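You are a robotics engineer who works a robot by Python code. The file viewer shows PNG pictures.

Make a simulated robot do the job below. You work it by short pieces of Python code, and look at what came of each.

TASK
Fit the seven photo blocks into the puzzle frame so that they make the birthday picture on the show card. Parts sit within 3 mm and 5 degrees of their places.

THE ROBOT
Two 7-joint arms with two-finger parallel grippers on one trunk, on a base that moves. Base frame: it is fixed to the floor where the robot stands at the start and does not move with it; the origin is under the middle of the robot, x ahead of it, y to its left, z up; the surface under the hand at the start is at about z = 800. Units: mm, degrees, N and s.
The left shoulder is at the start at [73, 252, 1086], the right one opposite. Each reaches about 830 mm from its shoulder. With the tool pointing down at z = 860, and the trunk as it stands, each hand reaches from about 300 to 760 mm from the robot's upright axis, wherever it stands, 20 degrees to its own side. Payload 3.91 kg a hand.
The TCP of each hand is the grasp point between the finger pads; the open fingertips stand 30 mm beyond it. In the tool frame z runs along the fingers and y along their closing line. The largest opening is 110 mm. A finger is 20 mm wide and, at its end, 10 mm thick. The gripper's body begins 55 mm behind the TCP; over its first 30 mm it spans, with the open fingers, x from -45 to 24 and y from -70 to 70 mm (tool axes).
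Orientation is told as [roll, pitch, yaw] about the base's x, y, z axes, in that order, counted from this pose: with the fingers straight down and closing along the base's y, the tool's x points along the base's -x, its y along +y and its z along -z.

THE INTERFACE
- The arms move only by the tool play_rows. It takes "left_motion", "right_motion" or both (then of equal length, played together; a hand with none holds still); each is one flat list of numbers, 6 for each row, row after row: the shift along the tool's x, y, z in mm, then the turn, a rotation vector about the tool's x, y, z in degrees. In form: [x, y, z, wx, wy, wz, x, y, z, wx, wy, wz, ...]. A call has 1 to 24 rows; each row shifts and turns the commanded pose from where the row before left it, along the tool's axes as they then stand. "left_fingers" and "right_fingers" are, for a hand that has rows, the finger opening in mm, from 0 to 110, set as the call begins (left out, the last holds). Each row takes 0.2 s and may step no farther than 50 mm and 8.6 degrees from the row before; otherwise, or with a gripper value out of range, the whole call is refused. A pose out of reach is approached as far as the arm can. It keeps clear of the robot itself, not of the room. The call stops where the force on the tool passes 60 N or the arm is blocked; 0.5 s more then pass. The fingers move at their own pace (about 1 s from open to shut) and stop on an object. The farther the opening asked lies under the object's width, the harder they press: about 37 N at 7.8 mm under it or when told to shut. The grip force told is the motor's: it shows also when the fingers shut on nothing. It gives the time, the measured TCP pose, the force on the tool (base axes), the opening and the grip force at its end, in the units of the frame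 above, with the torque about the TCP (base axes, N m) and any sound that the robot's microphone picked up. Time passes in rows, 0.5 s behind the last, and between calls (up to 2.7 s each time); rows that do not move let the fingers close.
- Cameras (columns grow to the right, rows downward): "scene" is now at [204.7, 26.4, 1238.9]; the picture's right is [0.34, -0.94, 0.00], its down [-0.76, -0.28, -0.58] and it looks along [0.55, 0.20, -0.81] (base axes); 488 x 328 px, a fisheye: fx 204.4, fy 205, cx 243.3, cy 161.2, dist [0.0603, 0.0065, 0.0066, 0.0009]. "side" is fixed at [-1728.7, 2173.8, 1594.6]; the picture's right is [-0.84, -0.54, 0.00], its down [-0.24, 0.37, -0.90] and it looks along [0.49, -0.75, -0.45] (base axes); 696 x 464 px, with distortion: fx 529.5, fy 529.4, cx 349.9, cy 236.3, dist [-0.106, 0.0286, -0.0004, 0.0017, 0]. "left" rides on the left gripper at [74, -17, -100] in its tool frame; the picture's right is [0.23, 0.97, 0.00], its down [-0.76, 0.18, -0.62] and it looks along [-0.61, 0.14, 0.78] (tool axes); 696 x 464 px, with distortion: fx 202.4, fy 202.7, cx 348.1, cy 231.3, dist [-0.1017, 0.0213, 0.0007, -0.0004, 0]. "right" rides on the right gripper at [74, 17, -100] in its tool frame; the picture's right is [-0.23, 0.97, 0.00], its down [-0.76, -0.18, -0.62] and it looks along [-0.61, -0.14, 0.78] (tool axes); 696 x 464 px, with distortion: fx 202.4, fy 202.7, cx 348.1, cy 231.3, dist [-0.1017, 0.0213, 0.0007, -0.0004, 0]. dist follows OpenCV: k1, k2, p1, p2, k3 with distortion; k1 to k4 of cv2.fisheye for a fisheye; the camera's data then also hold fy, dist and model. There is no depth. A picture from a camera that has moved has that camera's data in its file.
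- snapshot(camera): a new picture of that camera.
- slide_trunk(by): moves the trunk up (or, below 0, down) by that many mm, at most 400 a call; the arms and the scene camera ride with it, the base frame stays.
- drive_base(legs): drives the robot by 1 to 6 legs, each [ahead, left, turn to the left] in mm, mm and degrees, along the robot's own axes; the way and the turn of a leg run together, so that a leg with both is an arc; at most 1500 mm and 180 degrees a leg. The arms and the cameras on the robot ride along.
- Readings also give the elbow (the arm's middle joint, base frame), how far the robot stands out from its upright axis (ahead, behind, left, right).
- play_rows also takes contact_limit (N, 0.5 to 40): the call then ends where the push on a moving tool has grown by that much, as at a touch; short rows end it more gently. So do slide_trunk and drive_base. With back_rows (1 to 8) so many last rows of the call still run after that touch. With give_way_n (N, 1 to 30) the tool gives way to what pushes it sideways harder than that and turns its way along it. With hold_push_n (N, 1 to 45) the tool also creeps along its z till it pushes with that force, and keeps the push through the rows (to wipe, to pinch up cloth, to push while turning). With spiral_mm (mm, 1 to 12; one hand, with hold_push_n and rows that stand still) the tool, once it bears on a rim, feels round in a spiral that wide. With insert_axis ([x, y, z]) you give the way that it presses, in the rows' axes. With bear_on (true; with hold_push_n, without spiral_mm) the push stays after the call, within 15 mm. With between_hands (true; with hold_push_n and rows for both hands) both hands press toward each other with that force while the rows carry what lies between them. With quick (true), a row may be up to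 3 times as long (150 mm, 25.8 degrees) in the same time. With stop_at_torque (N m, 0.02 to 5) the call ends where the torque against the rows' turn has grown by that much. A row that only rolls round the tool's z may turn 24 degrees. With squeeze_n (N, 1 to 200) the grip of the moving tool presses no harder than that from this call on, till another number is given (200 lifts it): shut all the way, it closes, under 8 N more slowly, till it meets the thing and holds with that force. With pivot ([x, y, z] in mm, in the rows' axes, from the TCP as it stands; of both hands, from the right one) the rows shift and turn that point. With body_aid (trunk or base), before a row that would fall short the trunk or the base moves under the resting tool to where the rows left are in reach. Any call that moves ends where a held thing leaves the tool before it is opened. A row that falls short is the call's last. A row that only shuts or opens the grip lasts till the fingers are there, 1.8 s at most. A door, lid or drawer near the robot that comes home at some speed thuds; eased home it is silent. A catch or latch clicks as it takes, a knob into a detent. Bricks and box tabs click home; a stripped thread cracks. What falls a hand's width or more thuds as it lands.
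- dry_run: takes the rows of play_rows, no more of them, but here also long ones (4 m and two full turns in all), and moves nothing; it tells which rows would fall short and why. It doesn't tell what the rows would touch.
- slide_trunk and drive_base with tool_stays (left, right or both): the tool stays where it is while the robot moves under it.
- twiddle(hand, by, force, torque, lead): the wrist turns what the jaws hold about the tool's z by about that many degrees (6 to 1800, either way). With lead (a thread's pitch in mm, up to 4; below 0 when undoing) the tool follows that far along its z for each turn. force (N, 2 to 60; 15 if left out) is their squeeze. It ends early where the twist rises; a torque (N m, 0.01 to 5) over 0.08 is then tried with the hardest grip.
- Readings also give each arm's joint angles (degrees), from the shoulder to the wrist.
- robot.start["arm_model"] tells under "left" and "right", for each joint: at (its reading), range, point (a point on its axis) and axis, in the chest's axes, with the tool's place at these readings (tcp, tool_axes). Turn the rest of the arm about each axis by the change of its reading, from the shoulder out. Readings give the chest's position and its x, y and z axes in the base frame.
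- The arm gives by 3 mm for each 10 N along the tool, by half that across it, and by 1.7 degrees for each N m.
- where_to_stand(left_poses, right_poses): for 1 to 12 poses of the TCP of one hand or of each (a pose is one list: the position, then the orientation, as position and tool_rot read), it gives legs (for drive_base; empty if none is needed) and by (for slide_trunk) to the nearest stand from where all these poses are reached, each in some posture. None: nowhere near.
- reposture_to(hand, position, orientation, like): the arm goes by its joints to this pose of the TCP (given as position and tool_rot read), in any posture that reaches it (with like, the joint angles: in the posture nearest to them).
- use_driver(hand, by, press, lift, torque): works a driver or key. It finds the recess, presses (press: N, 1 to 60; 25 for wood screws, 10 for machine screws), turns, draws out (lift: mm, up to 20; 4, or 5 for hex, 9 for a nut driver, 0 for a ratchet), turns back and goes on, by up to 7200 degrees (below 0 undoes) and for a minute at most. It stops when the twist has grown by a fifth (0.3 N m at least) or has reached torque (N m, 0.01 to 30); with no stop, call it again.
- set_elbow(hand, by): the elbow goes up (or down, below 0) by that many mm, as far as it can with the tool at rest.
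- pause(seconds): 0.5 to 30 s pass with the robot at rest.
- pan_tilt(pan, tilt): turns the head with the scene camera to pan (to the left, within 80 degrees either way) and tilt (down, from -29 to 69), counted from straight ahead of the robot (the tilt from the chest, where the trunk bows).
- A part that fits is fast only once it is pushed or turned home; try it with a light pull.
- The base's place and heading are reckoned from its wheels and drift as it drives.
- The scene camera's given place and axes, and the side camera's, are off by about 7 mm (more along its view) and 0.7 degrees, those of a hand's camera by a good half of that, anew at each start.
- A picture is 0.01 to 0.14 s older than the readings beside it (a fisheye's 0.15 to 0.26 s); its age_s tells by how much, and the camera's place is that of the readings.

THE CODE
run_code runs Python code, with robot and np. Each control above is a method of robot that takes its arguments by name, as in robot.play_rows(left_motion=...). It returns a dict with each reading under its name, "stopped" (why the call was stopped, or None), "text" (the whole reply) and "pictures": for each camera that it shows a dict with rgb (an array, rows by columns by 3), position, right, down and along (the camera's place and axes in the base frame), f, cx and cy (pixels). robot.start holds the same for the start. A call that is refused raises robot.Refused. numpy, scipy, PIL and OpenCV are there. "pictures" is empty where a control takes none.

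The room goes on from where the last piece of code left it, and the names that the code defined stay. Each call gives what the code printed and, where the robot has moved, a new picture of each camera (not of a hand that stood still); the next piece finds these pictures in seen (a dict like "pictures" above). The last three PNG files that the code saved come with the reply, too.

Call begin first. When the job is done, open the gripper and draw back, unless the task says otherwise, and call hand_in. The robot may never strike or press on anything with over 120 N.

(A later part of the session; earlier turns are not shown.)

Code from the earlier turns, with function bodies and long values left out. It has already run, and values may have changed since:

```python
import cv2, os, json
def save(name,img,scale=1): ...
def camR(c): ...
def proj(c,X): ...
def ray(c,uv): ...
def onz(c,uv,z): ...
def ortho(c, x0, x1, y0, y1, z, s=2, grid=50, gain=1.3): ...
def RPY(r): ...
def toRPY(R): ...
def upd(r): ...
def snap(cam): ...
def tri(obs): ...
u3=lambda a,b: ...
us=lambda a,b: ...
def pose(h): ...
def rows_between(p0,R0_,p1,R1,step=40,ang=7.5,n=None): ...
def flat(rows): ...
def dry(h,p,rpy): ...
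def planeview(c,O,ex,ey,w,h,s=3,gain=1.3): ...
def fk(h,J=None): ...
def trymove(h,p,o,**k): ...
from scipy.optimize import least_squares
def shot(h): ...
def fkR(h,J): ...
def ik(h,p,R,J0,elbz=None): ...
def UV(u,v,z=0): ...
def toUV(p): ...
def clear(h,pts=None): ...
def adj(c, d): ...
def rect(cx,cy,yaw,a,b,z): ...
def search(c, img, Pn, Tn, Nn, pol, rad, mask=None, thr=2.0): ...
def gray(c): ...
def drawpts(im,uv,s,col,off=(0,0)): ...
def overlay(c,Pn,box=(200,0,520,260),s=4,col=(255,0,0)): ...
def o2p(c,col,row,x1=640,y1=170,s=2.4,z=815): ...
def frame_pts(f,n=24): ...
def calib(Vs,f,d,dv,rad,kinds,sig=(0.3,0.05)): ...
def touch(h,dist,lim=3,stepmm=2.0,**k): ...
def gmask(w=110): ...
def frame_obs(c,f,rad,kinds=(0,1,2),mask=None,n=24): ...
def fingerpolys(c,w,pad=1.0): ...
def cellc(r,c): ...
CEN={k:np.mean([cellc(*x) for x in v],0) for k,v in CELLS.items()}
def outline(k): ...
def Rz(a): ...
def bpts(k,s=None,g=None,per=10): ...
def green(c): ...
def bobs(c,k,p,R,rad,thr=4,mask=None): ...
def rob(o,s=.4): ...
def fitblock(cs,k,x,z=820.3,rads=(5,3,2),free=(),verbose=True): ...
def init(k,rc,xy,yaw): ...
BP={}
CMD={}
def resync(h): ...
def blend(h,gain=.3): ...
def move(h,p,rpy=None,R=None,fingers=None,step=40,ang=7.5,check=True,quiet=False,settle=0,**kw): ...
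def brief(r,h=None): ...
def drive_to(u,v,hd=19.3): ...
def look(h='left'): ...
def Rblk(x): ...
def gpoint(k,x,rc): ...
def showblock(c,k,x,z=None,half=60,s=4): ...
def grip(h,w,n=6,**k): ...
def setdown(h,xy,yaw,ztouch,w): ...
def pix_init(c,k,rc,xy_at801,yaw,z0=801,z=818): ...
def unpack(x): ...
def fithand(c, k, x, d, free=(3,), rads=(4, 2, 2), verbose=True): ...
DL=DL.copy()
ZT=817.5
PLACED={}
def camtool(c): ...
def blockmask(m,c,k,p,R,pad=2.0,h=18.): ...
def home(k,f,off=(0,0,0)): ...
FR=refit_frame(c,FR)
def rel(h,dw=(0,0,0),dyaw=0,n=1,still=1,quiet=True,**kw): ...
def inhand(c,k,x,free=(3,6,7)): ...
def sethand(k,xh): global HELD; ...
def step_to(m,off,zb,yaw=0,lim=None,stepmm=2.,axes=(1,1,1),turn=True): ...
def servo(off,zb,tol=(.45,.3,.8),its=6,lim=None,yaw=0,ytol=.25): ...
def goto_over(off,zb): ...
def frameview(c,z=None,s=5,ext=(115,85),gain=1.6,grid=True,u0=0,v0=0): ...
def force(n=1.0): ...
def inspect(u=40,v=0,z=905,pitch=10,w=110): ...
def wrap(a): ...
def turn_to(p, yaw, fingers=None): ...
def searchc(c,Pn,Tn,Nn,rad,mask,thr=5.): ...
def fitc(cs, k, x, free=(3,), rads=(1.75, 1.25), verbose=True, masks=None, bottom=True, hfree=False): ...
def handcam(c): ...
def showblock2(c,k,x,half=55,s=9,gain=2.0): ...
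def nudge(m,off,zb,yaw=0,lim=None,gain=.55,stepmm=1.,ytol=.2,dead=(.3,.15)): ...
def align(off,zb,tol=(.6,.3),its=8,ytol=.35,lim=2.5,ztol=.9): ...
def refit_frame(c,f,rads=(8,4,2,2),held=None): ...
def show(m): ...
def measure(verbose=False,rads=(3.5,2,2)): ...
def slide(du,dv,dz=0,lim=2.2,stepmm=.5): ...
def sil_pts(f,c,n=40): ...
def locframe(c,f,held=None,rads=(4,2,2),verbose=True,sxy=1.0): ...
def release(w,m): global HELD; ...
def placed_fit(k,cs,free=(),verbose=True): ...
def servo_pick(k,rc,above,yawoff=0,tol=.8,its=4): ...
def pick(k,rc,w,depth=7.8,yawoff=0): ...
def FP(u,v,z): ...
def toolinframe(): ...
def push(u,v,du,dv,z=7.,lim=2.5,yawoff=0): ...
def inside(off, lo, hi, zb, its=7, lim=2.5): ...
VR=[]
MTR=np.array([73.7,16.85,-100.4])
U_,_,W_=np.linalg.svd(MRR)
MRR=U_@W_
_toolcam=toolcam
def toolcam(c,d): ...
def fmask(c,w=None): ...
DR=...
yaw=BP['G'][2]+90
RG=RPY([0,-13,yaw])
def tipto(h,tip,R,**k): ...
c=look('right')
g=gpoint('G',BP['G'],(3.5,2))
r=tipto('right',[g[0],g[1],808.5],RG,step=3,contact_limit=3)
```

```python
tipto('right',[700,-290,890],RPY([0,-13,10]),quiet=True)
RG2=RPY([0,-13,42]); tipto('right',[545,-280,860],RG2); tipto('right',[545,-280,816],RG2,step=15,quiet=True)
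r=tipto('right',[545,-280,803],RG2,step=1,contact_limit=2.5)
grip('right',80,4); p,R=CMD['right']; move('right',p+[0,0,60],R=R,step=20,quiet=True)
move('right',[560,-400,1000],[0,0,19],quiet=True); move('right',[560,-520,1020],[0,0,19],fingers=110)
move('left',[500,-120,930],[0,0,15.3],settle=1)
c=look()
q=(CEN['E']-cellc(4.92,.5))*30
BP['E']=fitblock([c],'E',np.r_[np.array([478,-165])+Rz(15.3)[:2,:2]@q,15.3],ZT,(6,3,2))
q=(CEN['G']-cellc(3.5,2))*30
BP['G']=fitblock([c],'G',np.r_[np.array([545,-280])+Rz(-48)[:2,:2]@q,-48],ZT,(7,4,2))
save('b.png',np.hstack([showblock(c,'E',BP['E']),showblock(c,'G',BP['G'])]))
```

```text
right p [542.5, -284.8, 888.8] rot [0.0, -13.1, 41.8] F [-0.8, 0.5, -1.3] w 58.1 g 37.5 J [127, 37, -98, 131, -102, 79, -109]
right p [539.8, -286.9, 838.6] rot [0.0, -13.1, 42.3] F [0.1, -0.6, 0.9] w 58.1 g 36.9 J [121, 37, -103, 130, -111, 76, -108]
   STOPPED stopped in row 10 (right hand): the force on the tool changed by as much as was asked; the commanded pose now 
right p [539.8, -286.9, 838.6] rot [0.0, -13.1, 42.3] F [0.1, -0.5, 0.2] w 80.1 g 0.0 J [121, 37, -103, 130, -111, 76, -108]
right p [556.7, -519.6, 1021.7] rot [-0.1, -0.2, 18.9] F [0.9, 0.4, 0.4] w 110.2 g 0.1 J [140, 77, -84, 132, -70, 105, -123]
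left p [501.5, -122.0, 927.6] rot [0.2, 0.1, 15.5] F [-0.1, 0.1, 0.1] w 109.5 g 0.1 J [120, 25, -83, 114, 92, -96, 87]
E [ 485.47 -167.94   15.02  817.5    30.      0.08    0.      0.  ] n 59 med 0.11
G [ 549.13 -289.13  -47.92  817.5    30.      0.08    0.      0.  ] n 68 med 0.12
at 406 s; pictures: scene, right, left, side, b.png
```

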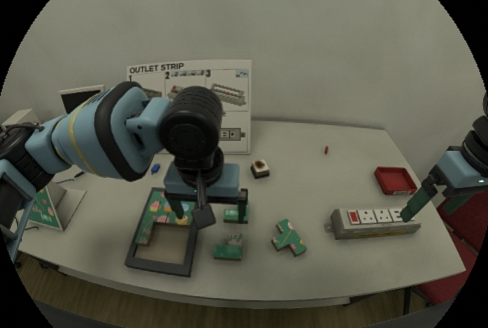

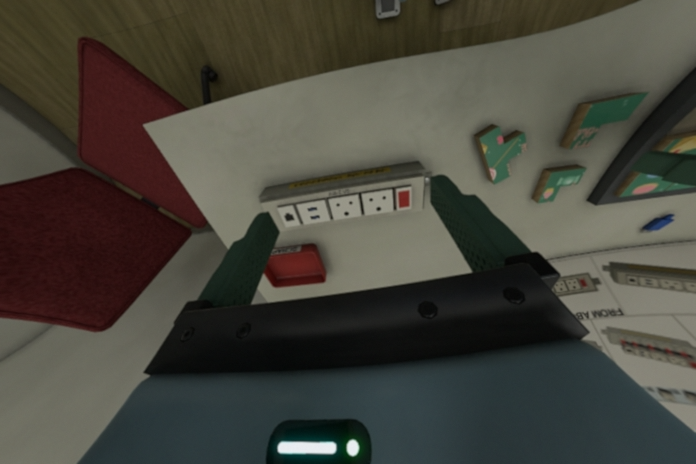

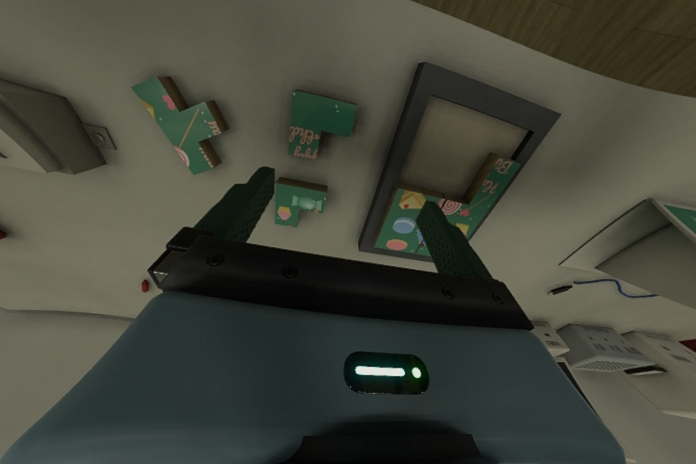

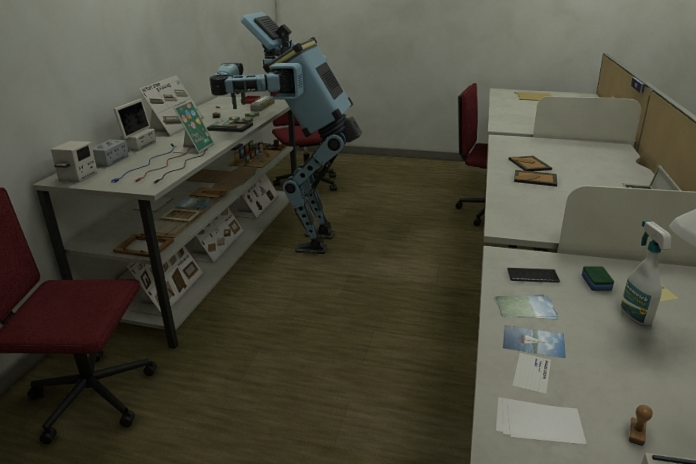

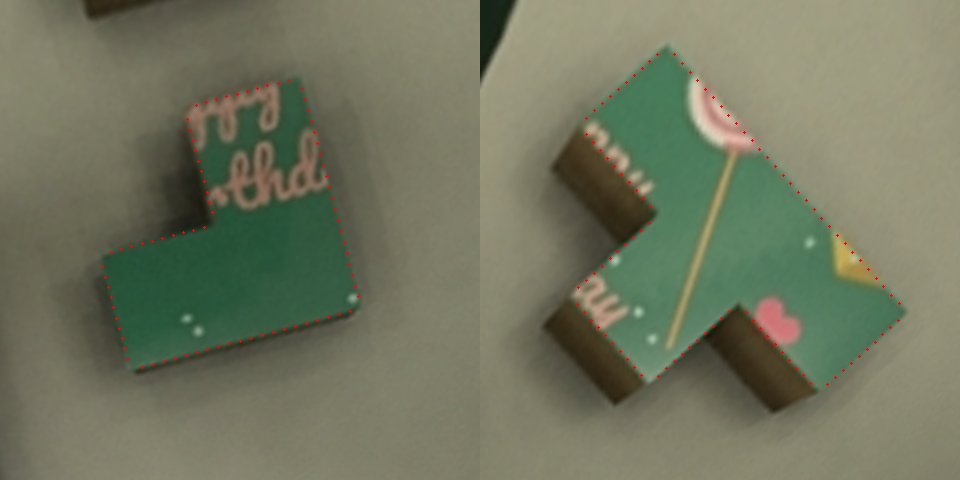

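```python
xh0,xh=pick('E',(4.95,.5),78,7.2)
sethand('E',xh)
hp,hR=home('E',FR); p=CMD['left'][0]; move('left',[hp[0],hp[1]-30,895],[0,0,FR[2]],quiet=True)
goto_over((0.2,-3),32)
m=measure(True); show(m)
m=nudge(m,(0.2,-3),21)
m=inside((0.2,-3),(-.6,-5),(.7,-1.5),20)
save('b.png',frameview(m['c'],s=6,ext=(70,85),u0=-45))
```

```text
left p [477.2, -168.7, 899.2] rot [0.4, 0.2, 14.9] F [0.1, -0.5, -0.4] w 77.4 g 0.0 J [117, 19, -86, 117, 88, -95, 95]
  card [186, 186, 462]
E [ 484.83 -169.44   15.1   817.5    30.      0.08    0.      0.  ] n 58 med 0.14
  E [ 485.06 -169.26   14.68  816.44] err [ -0.59  -0.3  -30.58] -0.22 tilt [0.31 0.29]
  E [ 485.17 -166.42   14.86  817.07] err [2.   0.85 0.2 ] -0.07 tilt [-0.17  0.22]
  E [ 486.72 -166.67   15.08  817.61] err [0.45 0.32 0.17] 0.09 tilt [-0.21 -0.32]
before closing [  8.9   -4.72   0.09 -22.7 ]
left p [475.8, -166.1, 841.7] rot [-0.2, -0.3, 14.9] F [0.2, 0.2, -0.1] w 58.2 g 37.4 J [112, 20, -92, 117, 80, -89, 94]
E [  9.65  -4.93  -0.1  -24.51  30.     0.08   0.     0.  ] n 36 med 0.09
 fitc E [  9.12  -5.07   0.2  -23.38  30.     0.08   0.     0.    17.7 ] n 71 med 0.11
 fitc E [  8.98  -4.97  -0.13 -23.06  30.     0.08  -0.77   0.47  17.7 ] n 71 med 0.07
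left p [403.4, 2.1, 883.2] rot [-0.1, 0.0, 14.8] F [-0.9, 0.1, -0.3] w 58.2 g 36.9 J [115, 55, -86, 136, 87, -92, 78]
frame fix [ 0.41  0.69 -0.65 -0.04  0.16 -0.08] n 119 sides [12, 40, 22, 0, 0, 27, 18, 0] med 0.15 [-0.12, 0.15, -0.03, None, None, -0.32, -0.06, None]
  uv [-0.49 -2.02] zb 31.24 yaw -0.12 tilt [0.03 0.3 ] fix [ 0.41  0.69 -0.65 -0.04  0.16 -0.08] [12, 40, 22, 0, 0, 27, 18, 0] 0.15
  uv [-0.04 -2.84] zb 20.79 yaw -0.1 tilt [0.09 0.18] fix [ 0.14  1.95  0.11 -0.01  0.19  0.03] [9, 40, 20, 0, 0, 25, 17, 0] 0.14
  uv [-0.03 -2.84] zb 20.78 yaw -0.09 tilt [0.09 0.18] fix [ 0.14  1.96  0.1  -0.01  0.19  0.03] [9, 40, 20, 0, 0, 25, 17, 0] 0.14
at 419 s; pictures: scene, left, side, a.png, b.png
```

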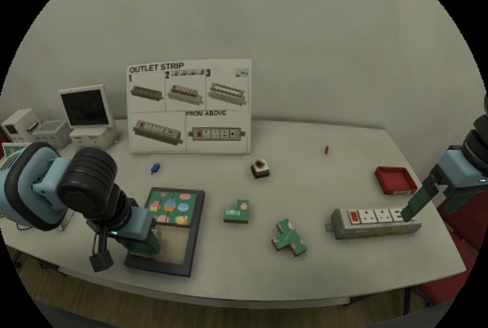

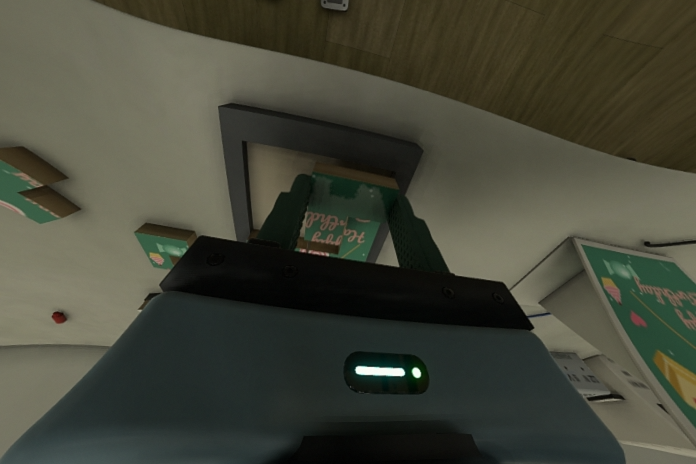

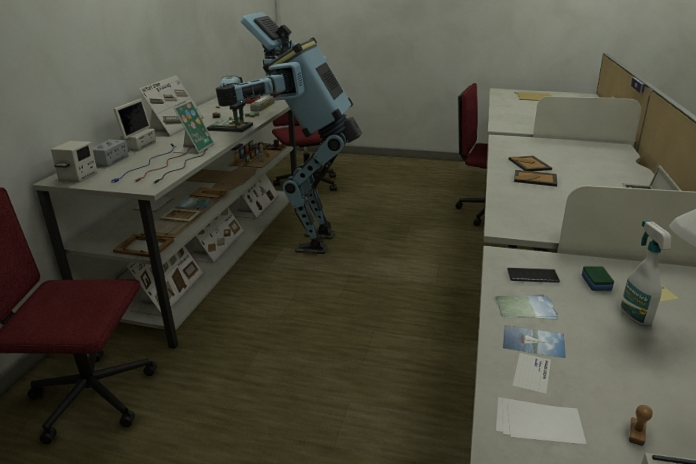

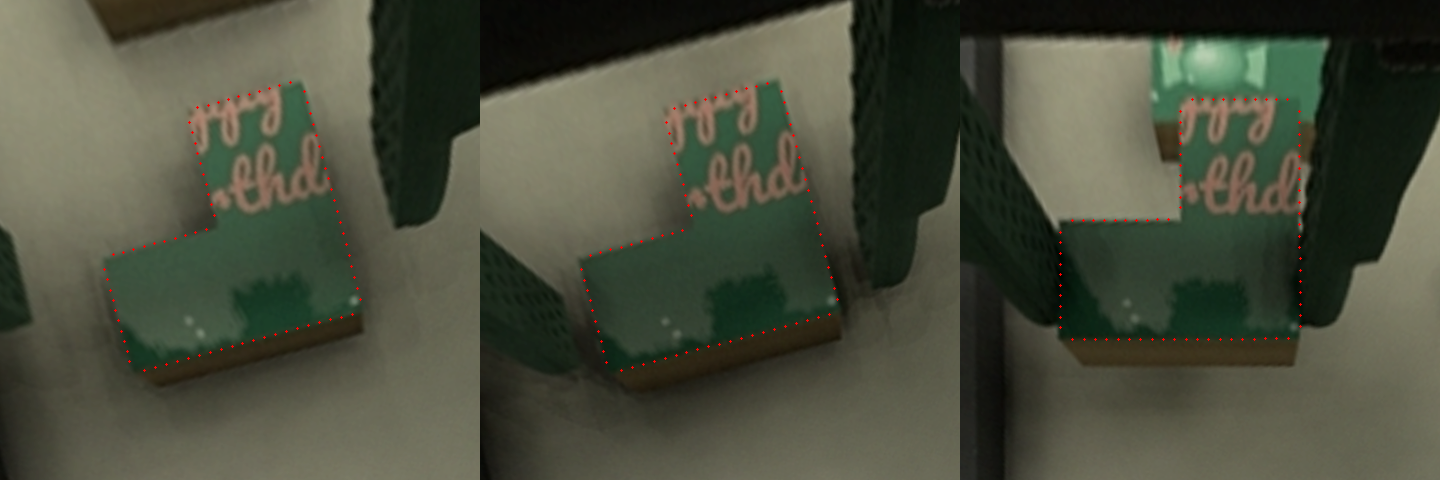

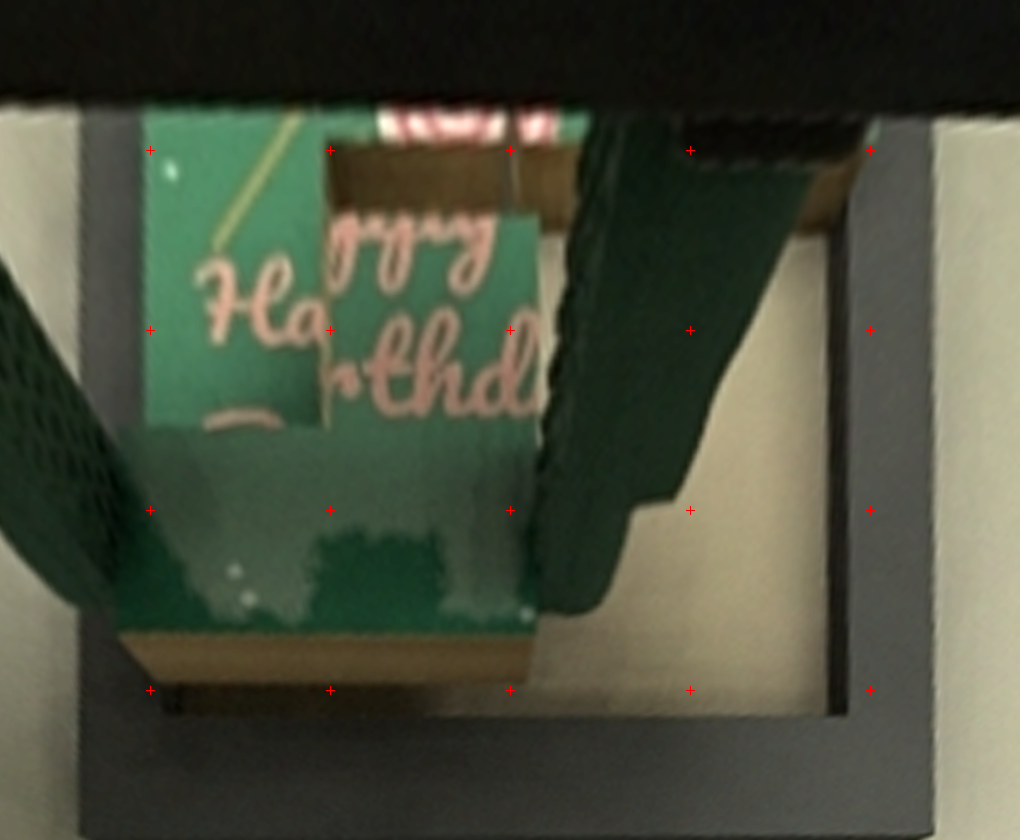

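```python
m=nudge(m,(0.2,-3),11,lim=2.5)
if not m['stopped']: m=inside((0.4,-3),(-.3,-5),(1.3,-1),10.3)
if not m['stopped']: m=nudge(m,(0.4,-3),2.2,lim=2.5)
print(force())
if not m['stopped']:
    m=slide(0,6,0,lim=2.2); print(force())
```

```text
uv [ 0.34 -2.61] zb 10.92 yaw -0.11 tilt [0.   0.17] fix [-0.34  1.   -0.16 -0.04  0.16  0.08] [8, 40, 18, 0, 0, 18, 17, 0] 0.11
  uv [ 0.34 -2.61] zb 10.92 yaw -0.12 tilt [0.   0.17] fix [-0.35  1.01 -0.16 -0.04  0.16  0.07] [8, 40, 18, 0, 0, 18, 17, 0] 0.1
  uv [ 0.59 -2.74] zb 0.83 yaw -0.16 tilt [-0.14  0.26] fix [ 0.92  1.01 -1.18 -0.04  0.13  0.04] [6, 40, 17, 0, 0, 18, 17, 0] 0.12
(array([ 0.2, -0.1, -0.2]), array([ 0.029, -0.008,  0.01 ]))
left p [403.1, 5.3, 854.8] rot [-0.1, 0.0, 14.8] F [-0.4, 0.3, 0.3] w 58.2 g 36.9 J [111, 56, -88, 136, 82, -90, 77]
   STOPPED stopped in row 9 (left hand): the force on the tool changed by as much as was asked; the commanded pose now li
  uv [0.12 0.81] zb 2.36 yaw -0.14 tilt [-0.11  0.25] fix [ 0.55  1.08  0.73 -0.03  0.1  -0.08] [7, 40, 17, 0, 0, 19, 18, 0] 0.11
(array([-0.5,  0.1, -0.4]), array([-0.026,  0.018,  0.   ]))
at 428 s; pictures: scene, left, side
```

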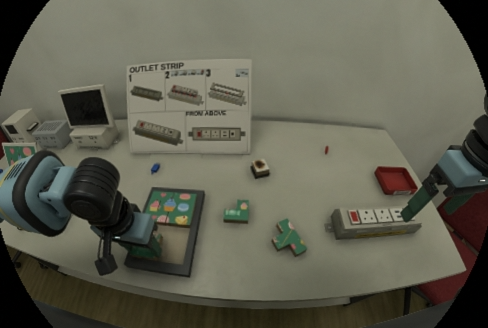

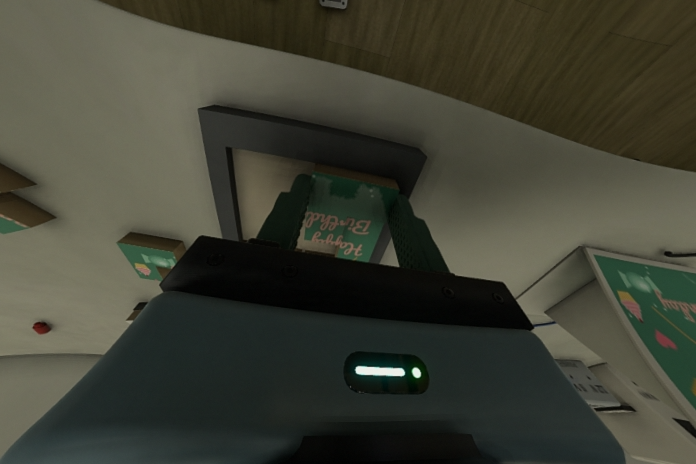

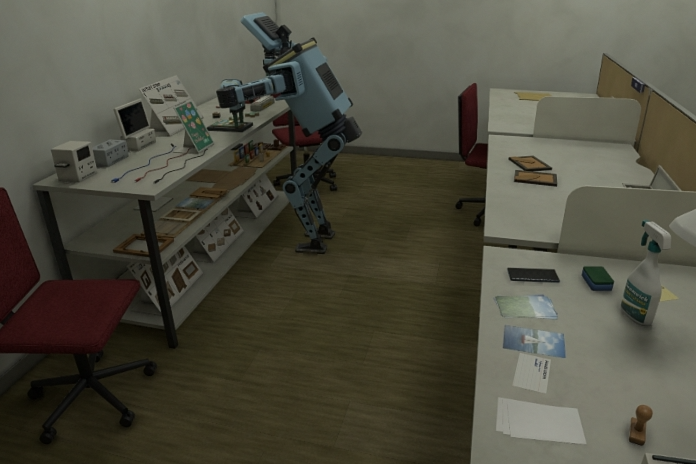

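```python
m=slide(-3,0.1,-.8,lim=2.2); print(force())
release(68,m)
i1=inspect(20,0,905,10); i2=inspect(-30,10,905,0)
placed_fit('E',[i1,i2],(3,))
for k in 'DE': PLACED[k]=placed_fit(k,[i1,i2])
save('b.png',frameview(i1,s=6,ext=(70,85),u0=-45))
xh0,xh=pick('F',(4.06,3),64,7.2)
```

```text
left p [404.5, 3.4, 854.5] rot [-0.1, 0.0, 14.9] F [0.4, -0.2, -0.2] w 58.2 g 37.2 J [111, 55, -88, 136, 82, -90, 77]
   STOPPED stopped in row 7 (left hand): the force on the tool changed by as much as was asked; the commanded pose now li
  uv [-0.18 -0.07] zb 1.06 yaw -0.11 tilt [-0.11  0.2 ] fix [ 0.18  0.58  0.95 -0.06  0.11 -0.02] [6, 40, 17, 0, 0, 19, 17, 0] 0.11
(array([ 0.4, -0.3, -0.3]), array([ 0.037,  0.021, -0.02 ]))
left p [404.5, 3.5, 854.4] rot [-0.1, 0.0, 14.9] F [0.0, 0.1, -0.4] w 68.2 g 0.0 J [111, 55, -88, 136, 82, -90, 77]
frame fix [-0.54  0.83 -0.7  -0.02  0.05 -0.02] n 137 sides [38, 36, 25, 0, 0, 19, 19, 0] med 0.06 [-0.0, 0.01, 0.06, None, None, -0.03, -0.09, None]
frame fix [-0.07  1.23 -0.25  0.03 -0.02 -0.01] n 127 sides [34, 40, 19, 0, 0, 18, 16, 0] med 0.06 [-0.01, 0.06, -0.0, None, None, -0.16, -0.08, None]
  placed E uv [-0.97  0.11] top-floor 17.65 yaw -0.19
  placed D uv [1.35 1.  ] top-floor 17.7 yaw -0.06
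  placed E uv [-0.97  0.1 ] top-floor 17.7 yaw -0.19
left p [600.3, -157.8, 899.5] rot [0.0, 0.1, 14.9] F [-0.4, -0.1, 0.0] w 64.1 g 0.1 J [118, 11, -86, 88, 87, -94, 74]
  card [224, 224, 496]
F [ 581.29 -154.19   14.71  817.5    30.      0.08    0.      0.  ] n 74 med 0.16
  F [ 581.19 -154.4    14.9   817.63] err [ -0.24  -0.16 -31.15] 0.12 tilt [0.02 0.1 ]
  F [ 580.89 -155.17   15.08  817.6 ] err [ 0.61  0.26 -0.16] 0.04 tilt [0.07 0.13]
before closing [-17.5   10.05   0.04 -23.01]
left p [600.1, -159.0, 840.9] rot [0.1, 0.0, 15.3] F [0.8, 1.3, 0.2] w 28.4 g 36.4 J [112, 11, -89, 88, 82, -89, 74]
F [-17.27  10.47  -0.14 -23.92  30.     0.08   0.     0.  ] n 50 med 0.07
 fitc F [-17.36  10.41  -0.19 -23.66  30.     0.08   0.     0.    17.7 ] n 61 med 0.12
 fitc F [-17.31  10.92  -0.62 -23.84  30.     0.08  -1.55  -0.14  17.7 ] n 61 med 0.1
at 444 s; pictures: scene, left, side, b.png, a.png
```

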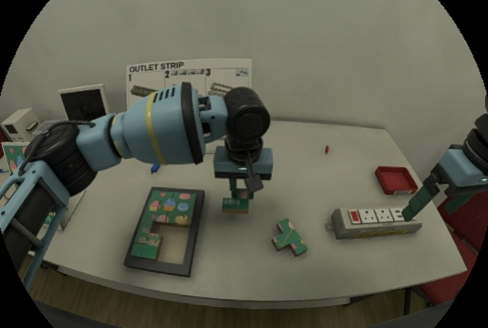

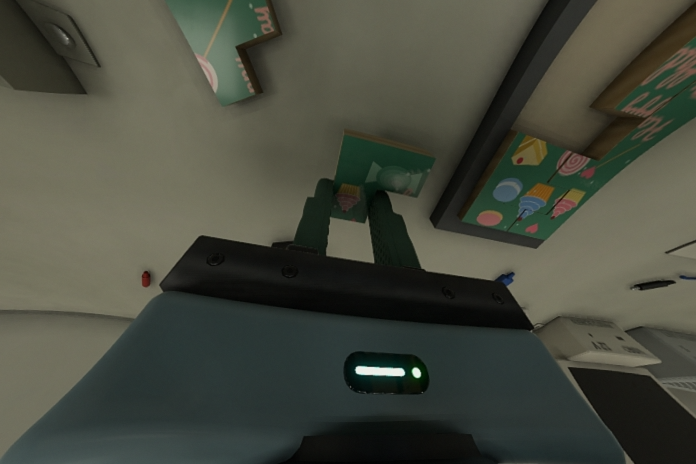

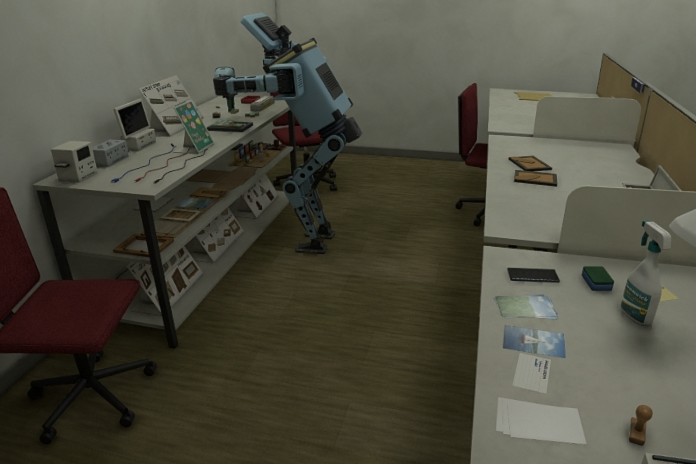

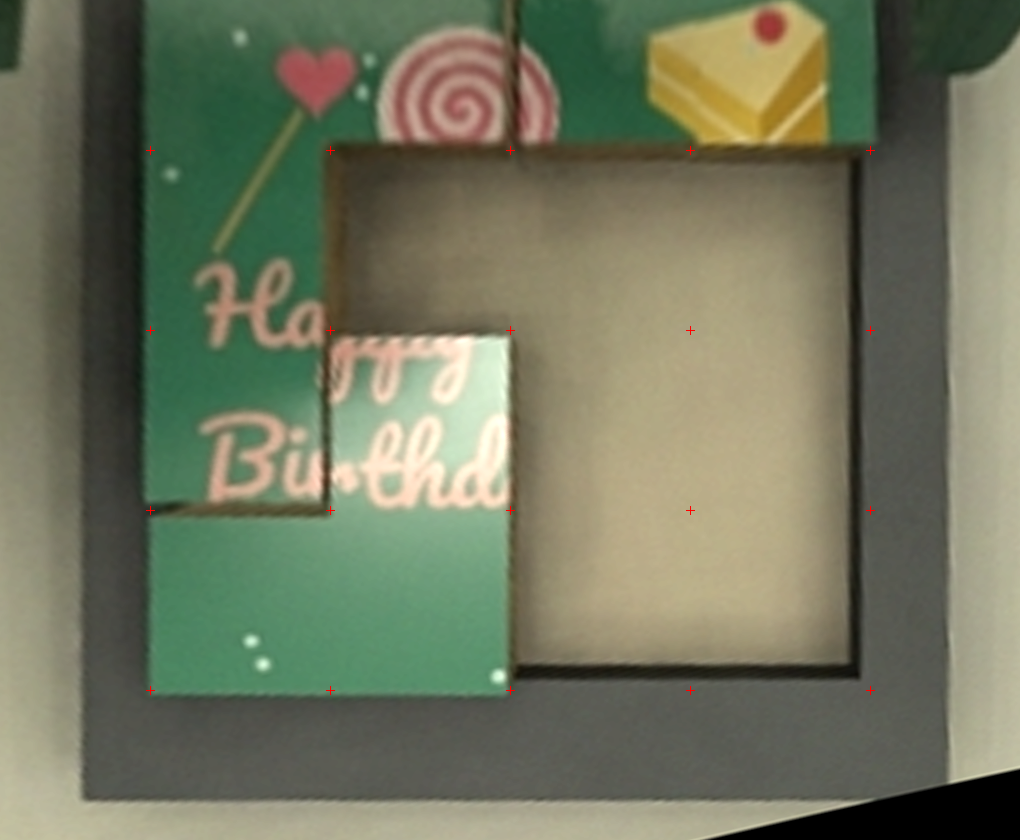

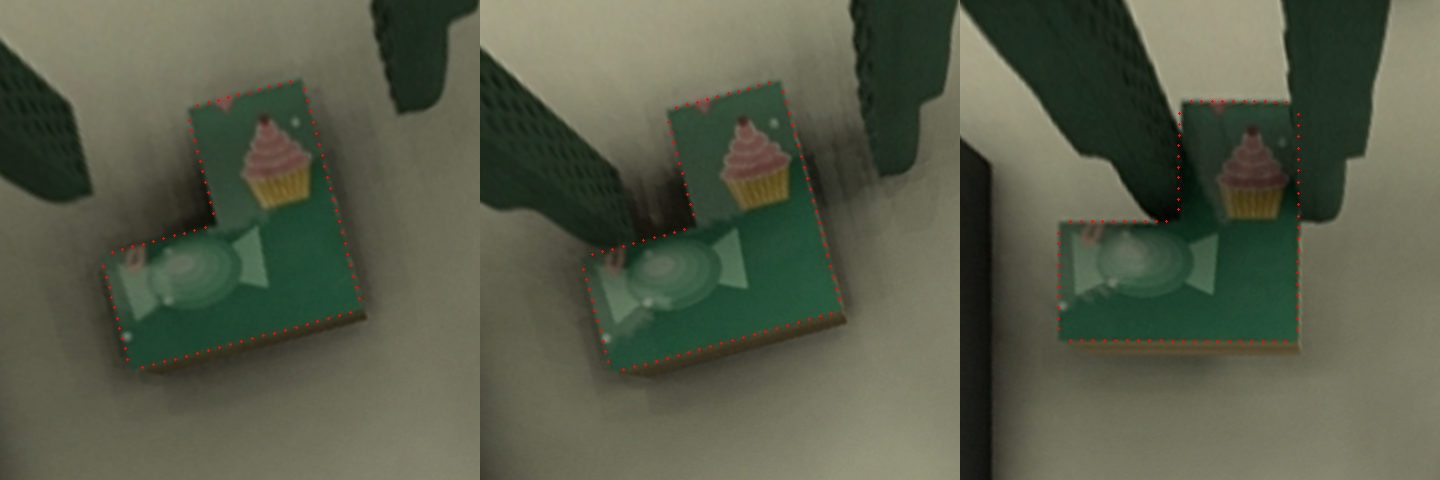

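```python
xh[1]=10.2; sethand('F',xh)
hp,hR=home('F',FR); move('left',[hp[0]+25,hp[1]-15,895],[0,0,FR[2]],quiet=True)
goto_over((3,-3),32)
m=measure(True); show(m)
m=nudge(m,(3,-3),21)
m=inside((3,-3),(1.5,-5),(5,-1.5),20)
if not m['stopped']: m=nudge(m,(3,-3),11,lim=2.5)
if not m['stopped']:
    m=slide(0,1.0-m['uv'][1]+2,0,lim=2.2); print(force())
```

```text
left p [453.3, -62.6, 884.7] rot [0.0, 0.0, 15.8] F [0.2, -0.5, 0.5] w 28.4 g 36.7 J [115, 39, -86, 127, 86, -93, 86]
frame fix [-0.3  -0.22 -0.71 -0.06  0.06 -0.01] n 86 sides [28, 40, 13, 0, 0, 5, 0, 0] med 0.04 [-0.02, 0.04, -0.0, None, None, -0.36, None, None]
  uv [ 3.73 -3.17] zb 31.3 yaw 0.25 tilt [-0.08  0.1 ] fix [-0.3  -0.22 -0.71 -0.06  0.06 -0.01] [28, 40, 13, 0, 0, 5, 0, 0] 0.04
  uv [ 3.31 -3.37] zb 20.63 yaw -0.17 tilt [0.03 0.06] fix [ 0.22  0.15 -0.06  0.03 -0.05 -0.02] [26, 40, 12, 0, 0, 0, 0, 0] 0.05
  uv [ 3.31 -3.38] zb 20.63 yaw -0.17 tilt [0.03 0.06] fix [ 0.22  0.14 -0.05  0.03 -0.05 -0.02] [26, 40, 12, 0, 0, 0, 0, 0] 0.06
  uv [ 2.89 -3.47] zb 11.76 yaw -0.2 tilt [-0.04 -0.03] fix [-0.74  0.95 -0.39  0.03  0.02 -0.11] [25, 40, 11, 0, 0, 0, 0, 0] 0.06
left p [451.4, -58.6, 866.1] rot [-0.1, -0.1, 15.4] F [-0.1, -0.8, -0.8] w 28.4 g 36.9 J [113, 40, -88, 127, 84, -91, 84]
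   STOPPED stopped in row 13 (left hand): the force on the tool changed by as much as was asked; the commanded pose now l
  uv [3.54 1.41] zb 12.21 yaw -0.06 tilt [-0.11  0.05] fix [-0.44  0.83  0.07 -0.04  0.09 -0.13] [25, 40, 13, 0, 0, 9, 0, 0] 0.06
(array([-0.3, -0.6, -0.2]), array([-0.05 , -0.069,  0.04 ]))
at 456 s; pictures: scene, left, side
```

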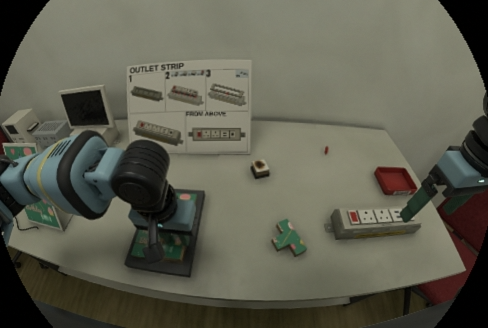

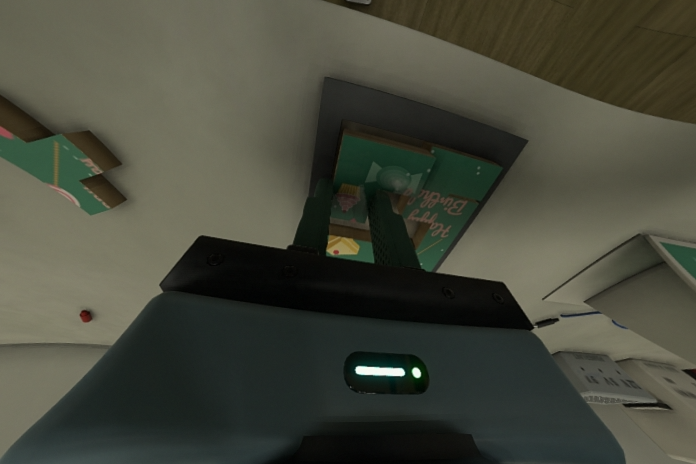

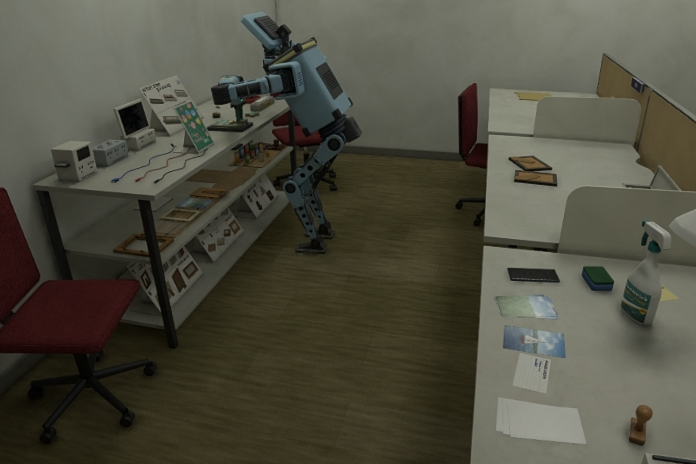

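```python
PLACED['E']=(-1.0,1.0,0)
m=inside((3,.4),(1.5,-.3),(5,1.1),10.5)
if not m['stopped']: m=nudge(m,(3,.4),2.2,lim=2.5)
print(force())
if not m['stopped']:
    m=slide(-6.5,-.4,0,lim=2.2); print(force())
    m=slide(0,-3,0,lim=2.4); print(force())
```

```text
uv [3.59 1.39] zb 12.28 yaw -0.09 tilt [-0.11  0.06] fix [-0.39  0.86  0.15 -0.06  0.12 -0.12] [25, 40, 13, 0, 0, 12, 0, 0] 0.07
  uv [2.82 1.35] zb 10.14 yaw -0.14 tilt [-0.15 -0.06] fix [-0.58 -0.91 -0.88 -0.04  0.02 -0.12] [24, 40, 12, 0, 0, 0, 0, 0] 0.05
  uv [2.82 0.45] zb 9.84 yaw -0.18 tilt [0.06 0.06] fix [-0.64  0.32 -0.36  0.02 -0.01 -0.07] [24, 40, 12, 0, 0, 0, 0, 0] 0.07
  uv [2.48 0.64] zb 1.53 yaw -0.2 tilt [0. 0.] fix [-0.11  1.03 -1.11  0.01  0.   -0.03] [23, 40, 11, 0, 0, 0, 0, 0] 0.04
(array([-0.4, -0.3, -0.5]), array([-0.039,  0.011, -0.01 ]))
left p [447.0, -60.6, 854.7] rot [0.0, -0.2, 15.3] F [-0.6, 0.8, 0.2] w 28.4 g 37.0 J [111, 40, -88, 128, 82, -91, 85]
   STOPPED stopped in row 10 (left hand): the force on the tool changed by as much as was asked; the commanded pose now l
  uv [-0.81  1.23] zb 1.36 yaw -0.2 tilt [-0.03 -0.07] fix [-0.42 -0.13 -0.52 -0.    0.01 -0.1 ] [21, 40, 11, 0, 0, 0, 0, 0] 0.05
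(array([ 0.9,  0.8, -0.3]), array([-0.005, -0.019,  0.03 ]))
left p [449.0, -62.3, 854.9] rot [0.0, -0.2, 15.3] F [0.4, 0.6, 0.2] w 28.4 g 36.5 J [111, 40, -88, 127, 82, -91, 85]
   STOPPED stopped in row 5 (left hand): the force on the tool changed by as much as was asked; the commanded pose now li
  uv [-0.26 -0.72] zb 1.89 yaw -0.19 tilt [ 0.06 -0.07] fix [ 1.38  0.32 -0.24  0.02 -0.04 -0.09] [17, 40, 11, 0, 0, 0, 0, 0] 0.04
(array([-0.8,  0.5,  0.1]), array([ 0.026, -0.018,  0.03 ]))
at 466 s; pictures: scene, left, side
```

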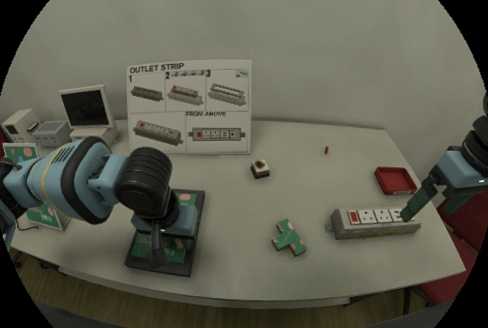

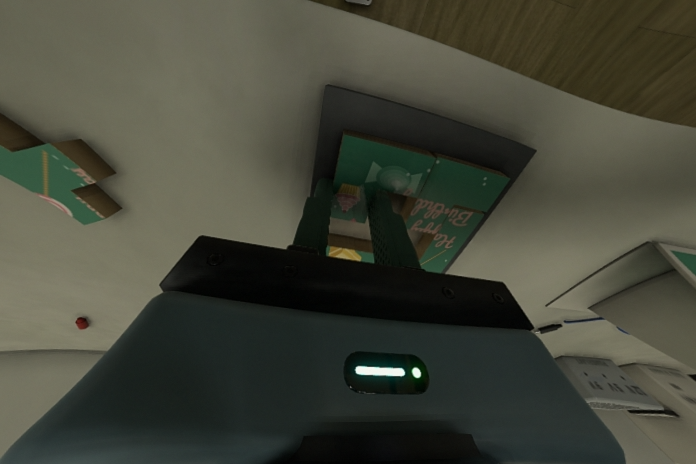

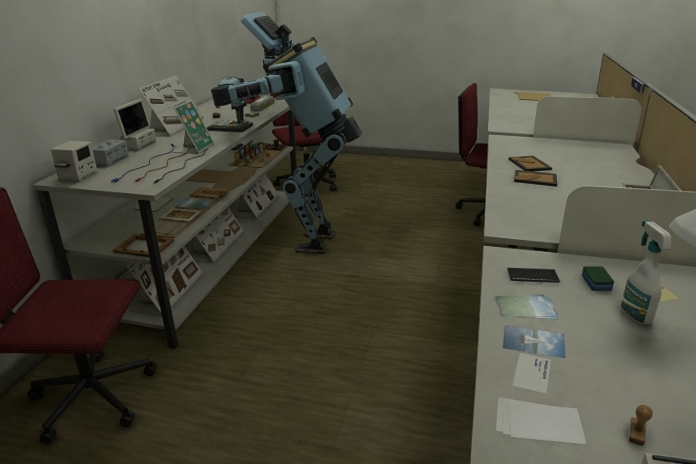

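```python
m=slide(-1.6,-0.9,-.5,lim=2.6); print(force())
release(42,m)
i1=inspect(25,0,905,10); i2=inspect(-30,10,905,0); i3=inspect(45,15,890,5)
placed_fit('F',[i1,i2,i3],(3,))
for k in 'BCDEF': PLACED[k]=placed_fit(k,[i1,i2,i3])
save('a.png',frameview(i3,s=8,ext=(60,75),u0=-35))
```

```text
left p [448.5, -62.5, 854.7] rot [0.0, -0.2, 15.3] F [-0.4, 0.4, 0.2] w 28.4 g 36.7 J [111, 40, -88, 127, 82, -91, 85]
   STOPPED stopped in row 4 (left hand): the force on the tool changed by as much as was asked; the commanded pose now li
  uv [-0.79 -0.73] zb 1.71 yaw -0.19 tilt [ 0.07 -0.06] fix [ 1.28  0.33 -0.22  0.02 -0.04 -0.09] [22, 40, 11, 0, 0, 0, 0, 0] 0.03
(array([1. , 0.5, 0. ]), array([ 0.039, -0.011, -0.01 ]))
left p [448.3, -64.0, 854.3] rot [0.0, -0.2, 15.3] F [-0.7, -0.1, -0.4] w 42.3 g 0.0 J [111, 39, -88, 127, 82, -91, 85]
frame fix [ 0.04  0.8   1.15 -0.    0.02 -0.06] n 103 sides [40, 27, 30, 0, 0, 0, 6, 0] med 0.06 [0.02, -0.0, 0.01, None, None, None, -0.06, None]
frame fix [ 0.09  0.5  -0.17  0.02 -0.03  0.  ] n 95 sides [35, 40, 20, 0, 0, 0, 0, 0] med 0.06 [0.02, -0.02, -0.01, None, None, None, None, None]
frame fix [ 0.62  1.46 -1.29  0.06  0.02  0.07] n 105 sides [39, 0, 23, 37, 0, 0, 6, 0] med 0.04 [0.0, None, 0.02, 0.0, None, None, -0.18, None]
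  placed F uv [-1.   -0.82] top-floor 17.62 yaw 0.14
  placed B uv [ 0.91 -0.92] top-floor 17.7 yaw 0.12
  placed C uv [ 0.74 -1.32] top-floor 17.7 yaw 0.83
  placed D uv [1.15 0.97] top-floor 17.7 yaw -0.04
  placed E uv [-1.09  0.92] top-floor 17.7 yaw -0.03
  placed F uv [-0.98 -0.81] top-floor 17.7 yaw 0.15
at 474 s; pictures: scene, left, side, a.png
```

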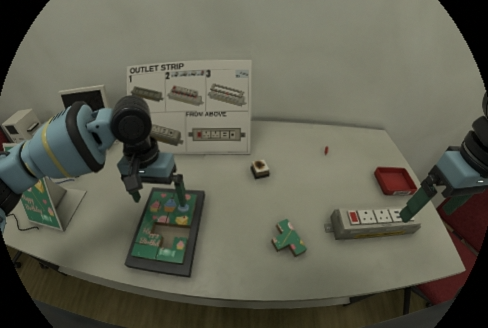

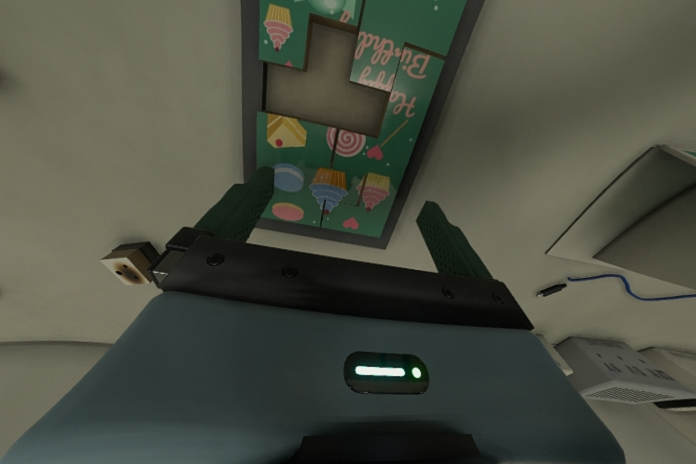

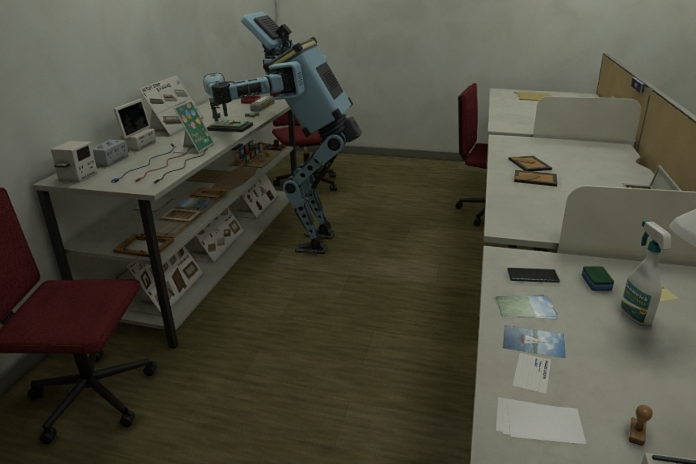

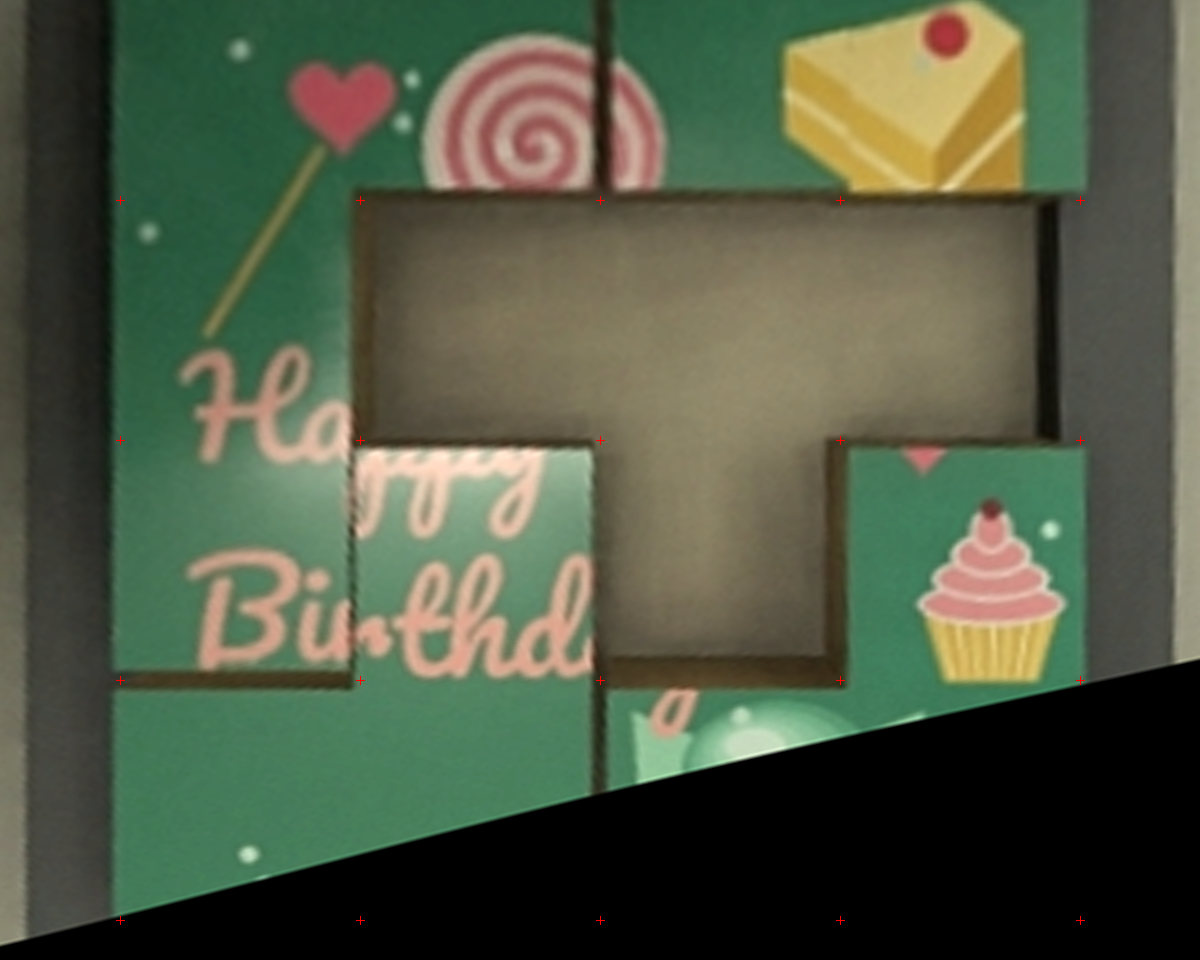

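```python
PLACED['C']=(1.1,-1.2,0.1)
move('left',[520,-180,915],[0,0,-10],quiet=True)
xh0,xh=pick('G',(3.1,2),108,6.5)
save('b.png',showblock2(handcam(look()),'G',xh,half=60,s=8))
```

```text
left p [550.9, -289.9, 901.4] rot [0.4, -0.1, -48.1] F [0.3, 0.1, -0.4] w 110.1 g 0.0 J [118, -5, -87, 88, 87, -94, 27]
  card [315, 315, 605]
G [ 548.75 -290.25  -47.74  817.5    30.      0.08    0.      0.  ] n 54 med 0.13
  G [ 548.49 -290.29  -47.84  818.17] err [ -0.44   2.79 -29.58] 0.12 tilt [0.33 0.04]
  G [ 548.87 -288.13  -47.91  816.23] err [-1.06  0.69 -0.67] 0.13 tilt [-0.08  0.21]
  G [ 548.77 -288.37  -47.72  817.68] err [-0.71 -0.13  0.09] -0.1 tilt [-0.2  -0.12]
before closing [ -4.93  -0.52  -0.1  -23.4 ]
left p [552.8, -291.0, 841.8] rot [-0.2, -0.1, -47.8] F [-0.7, -0.2, 0.1] w 88.0 g 36.6 J [112, -5, -91, 87, 82, -89, 26]
G [ -4.92   0.26  -0.12 -24.82  30.     0.08   0.     0.  ] n 45 med 0.2
 fitc G [ -4.47   0.26  -0.24 -25.28  30.     0.08   0.     0.    17.7 ] n 86 med 0.08
 fitc G [ -4.55   0.38  -0.04 -25.34  30.     0.08   0.37  -0.61  17.7 ] n 85 med 0.12
at 485 s; pictures: scene, left, side, a.png, b.png
```

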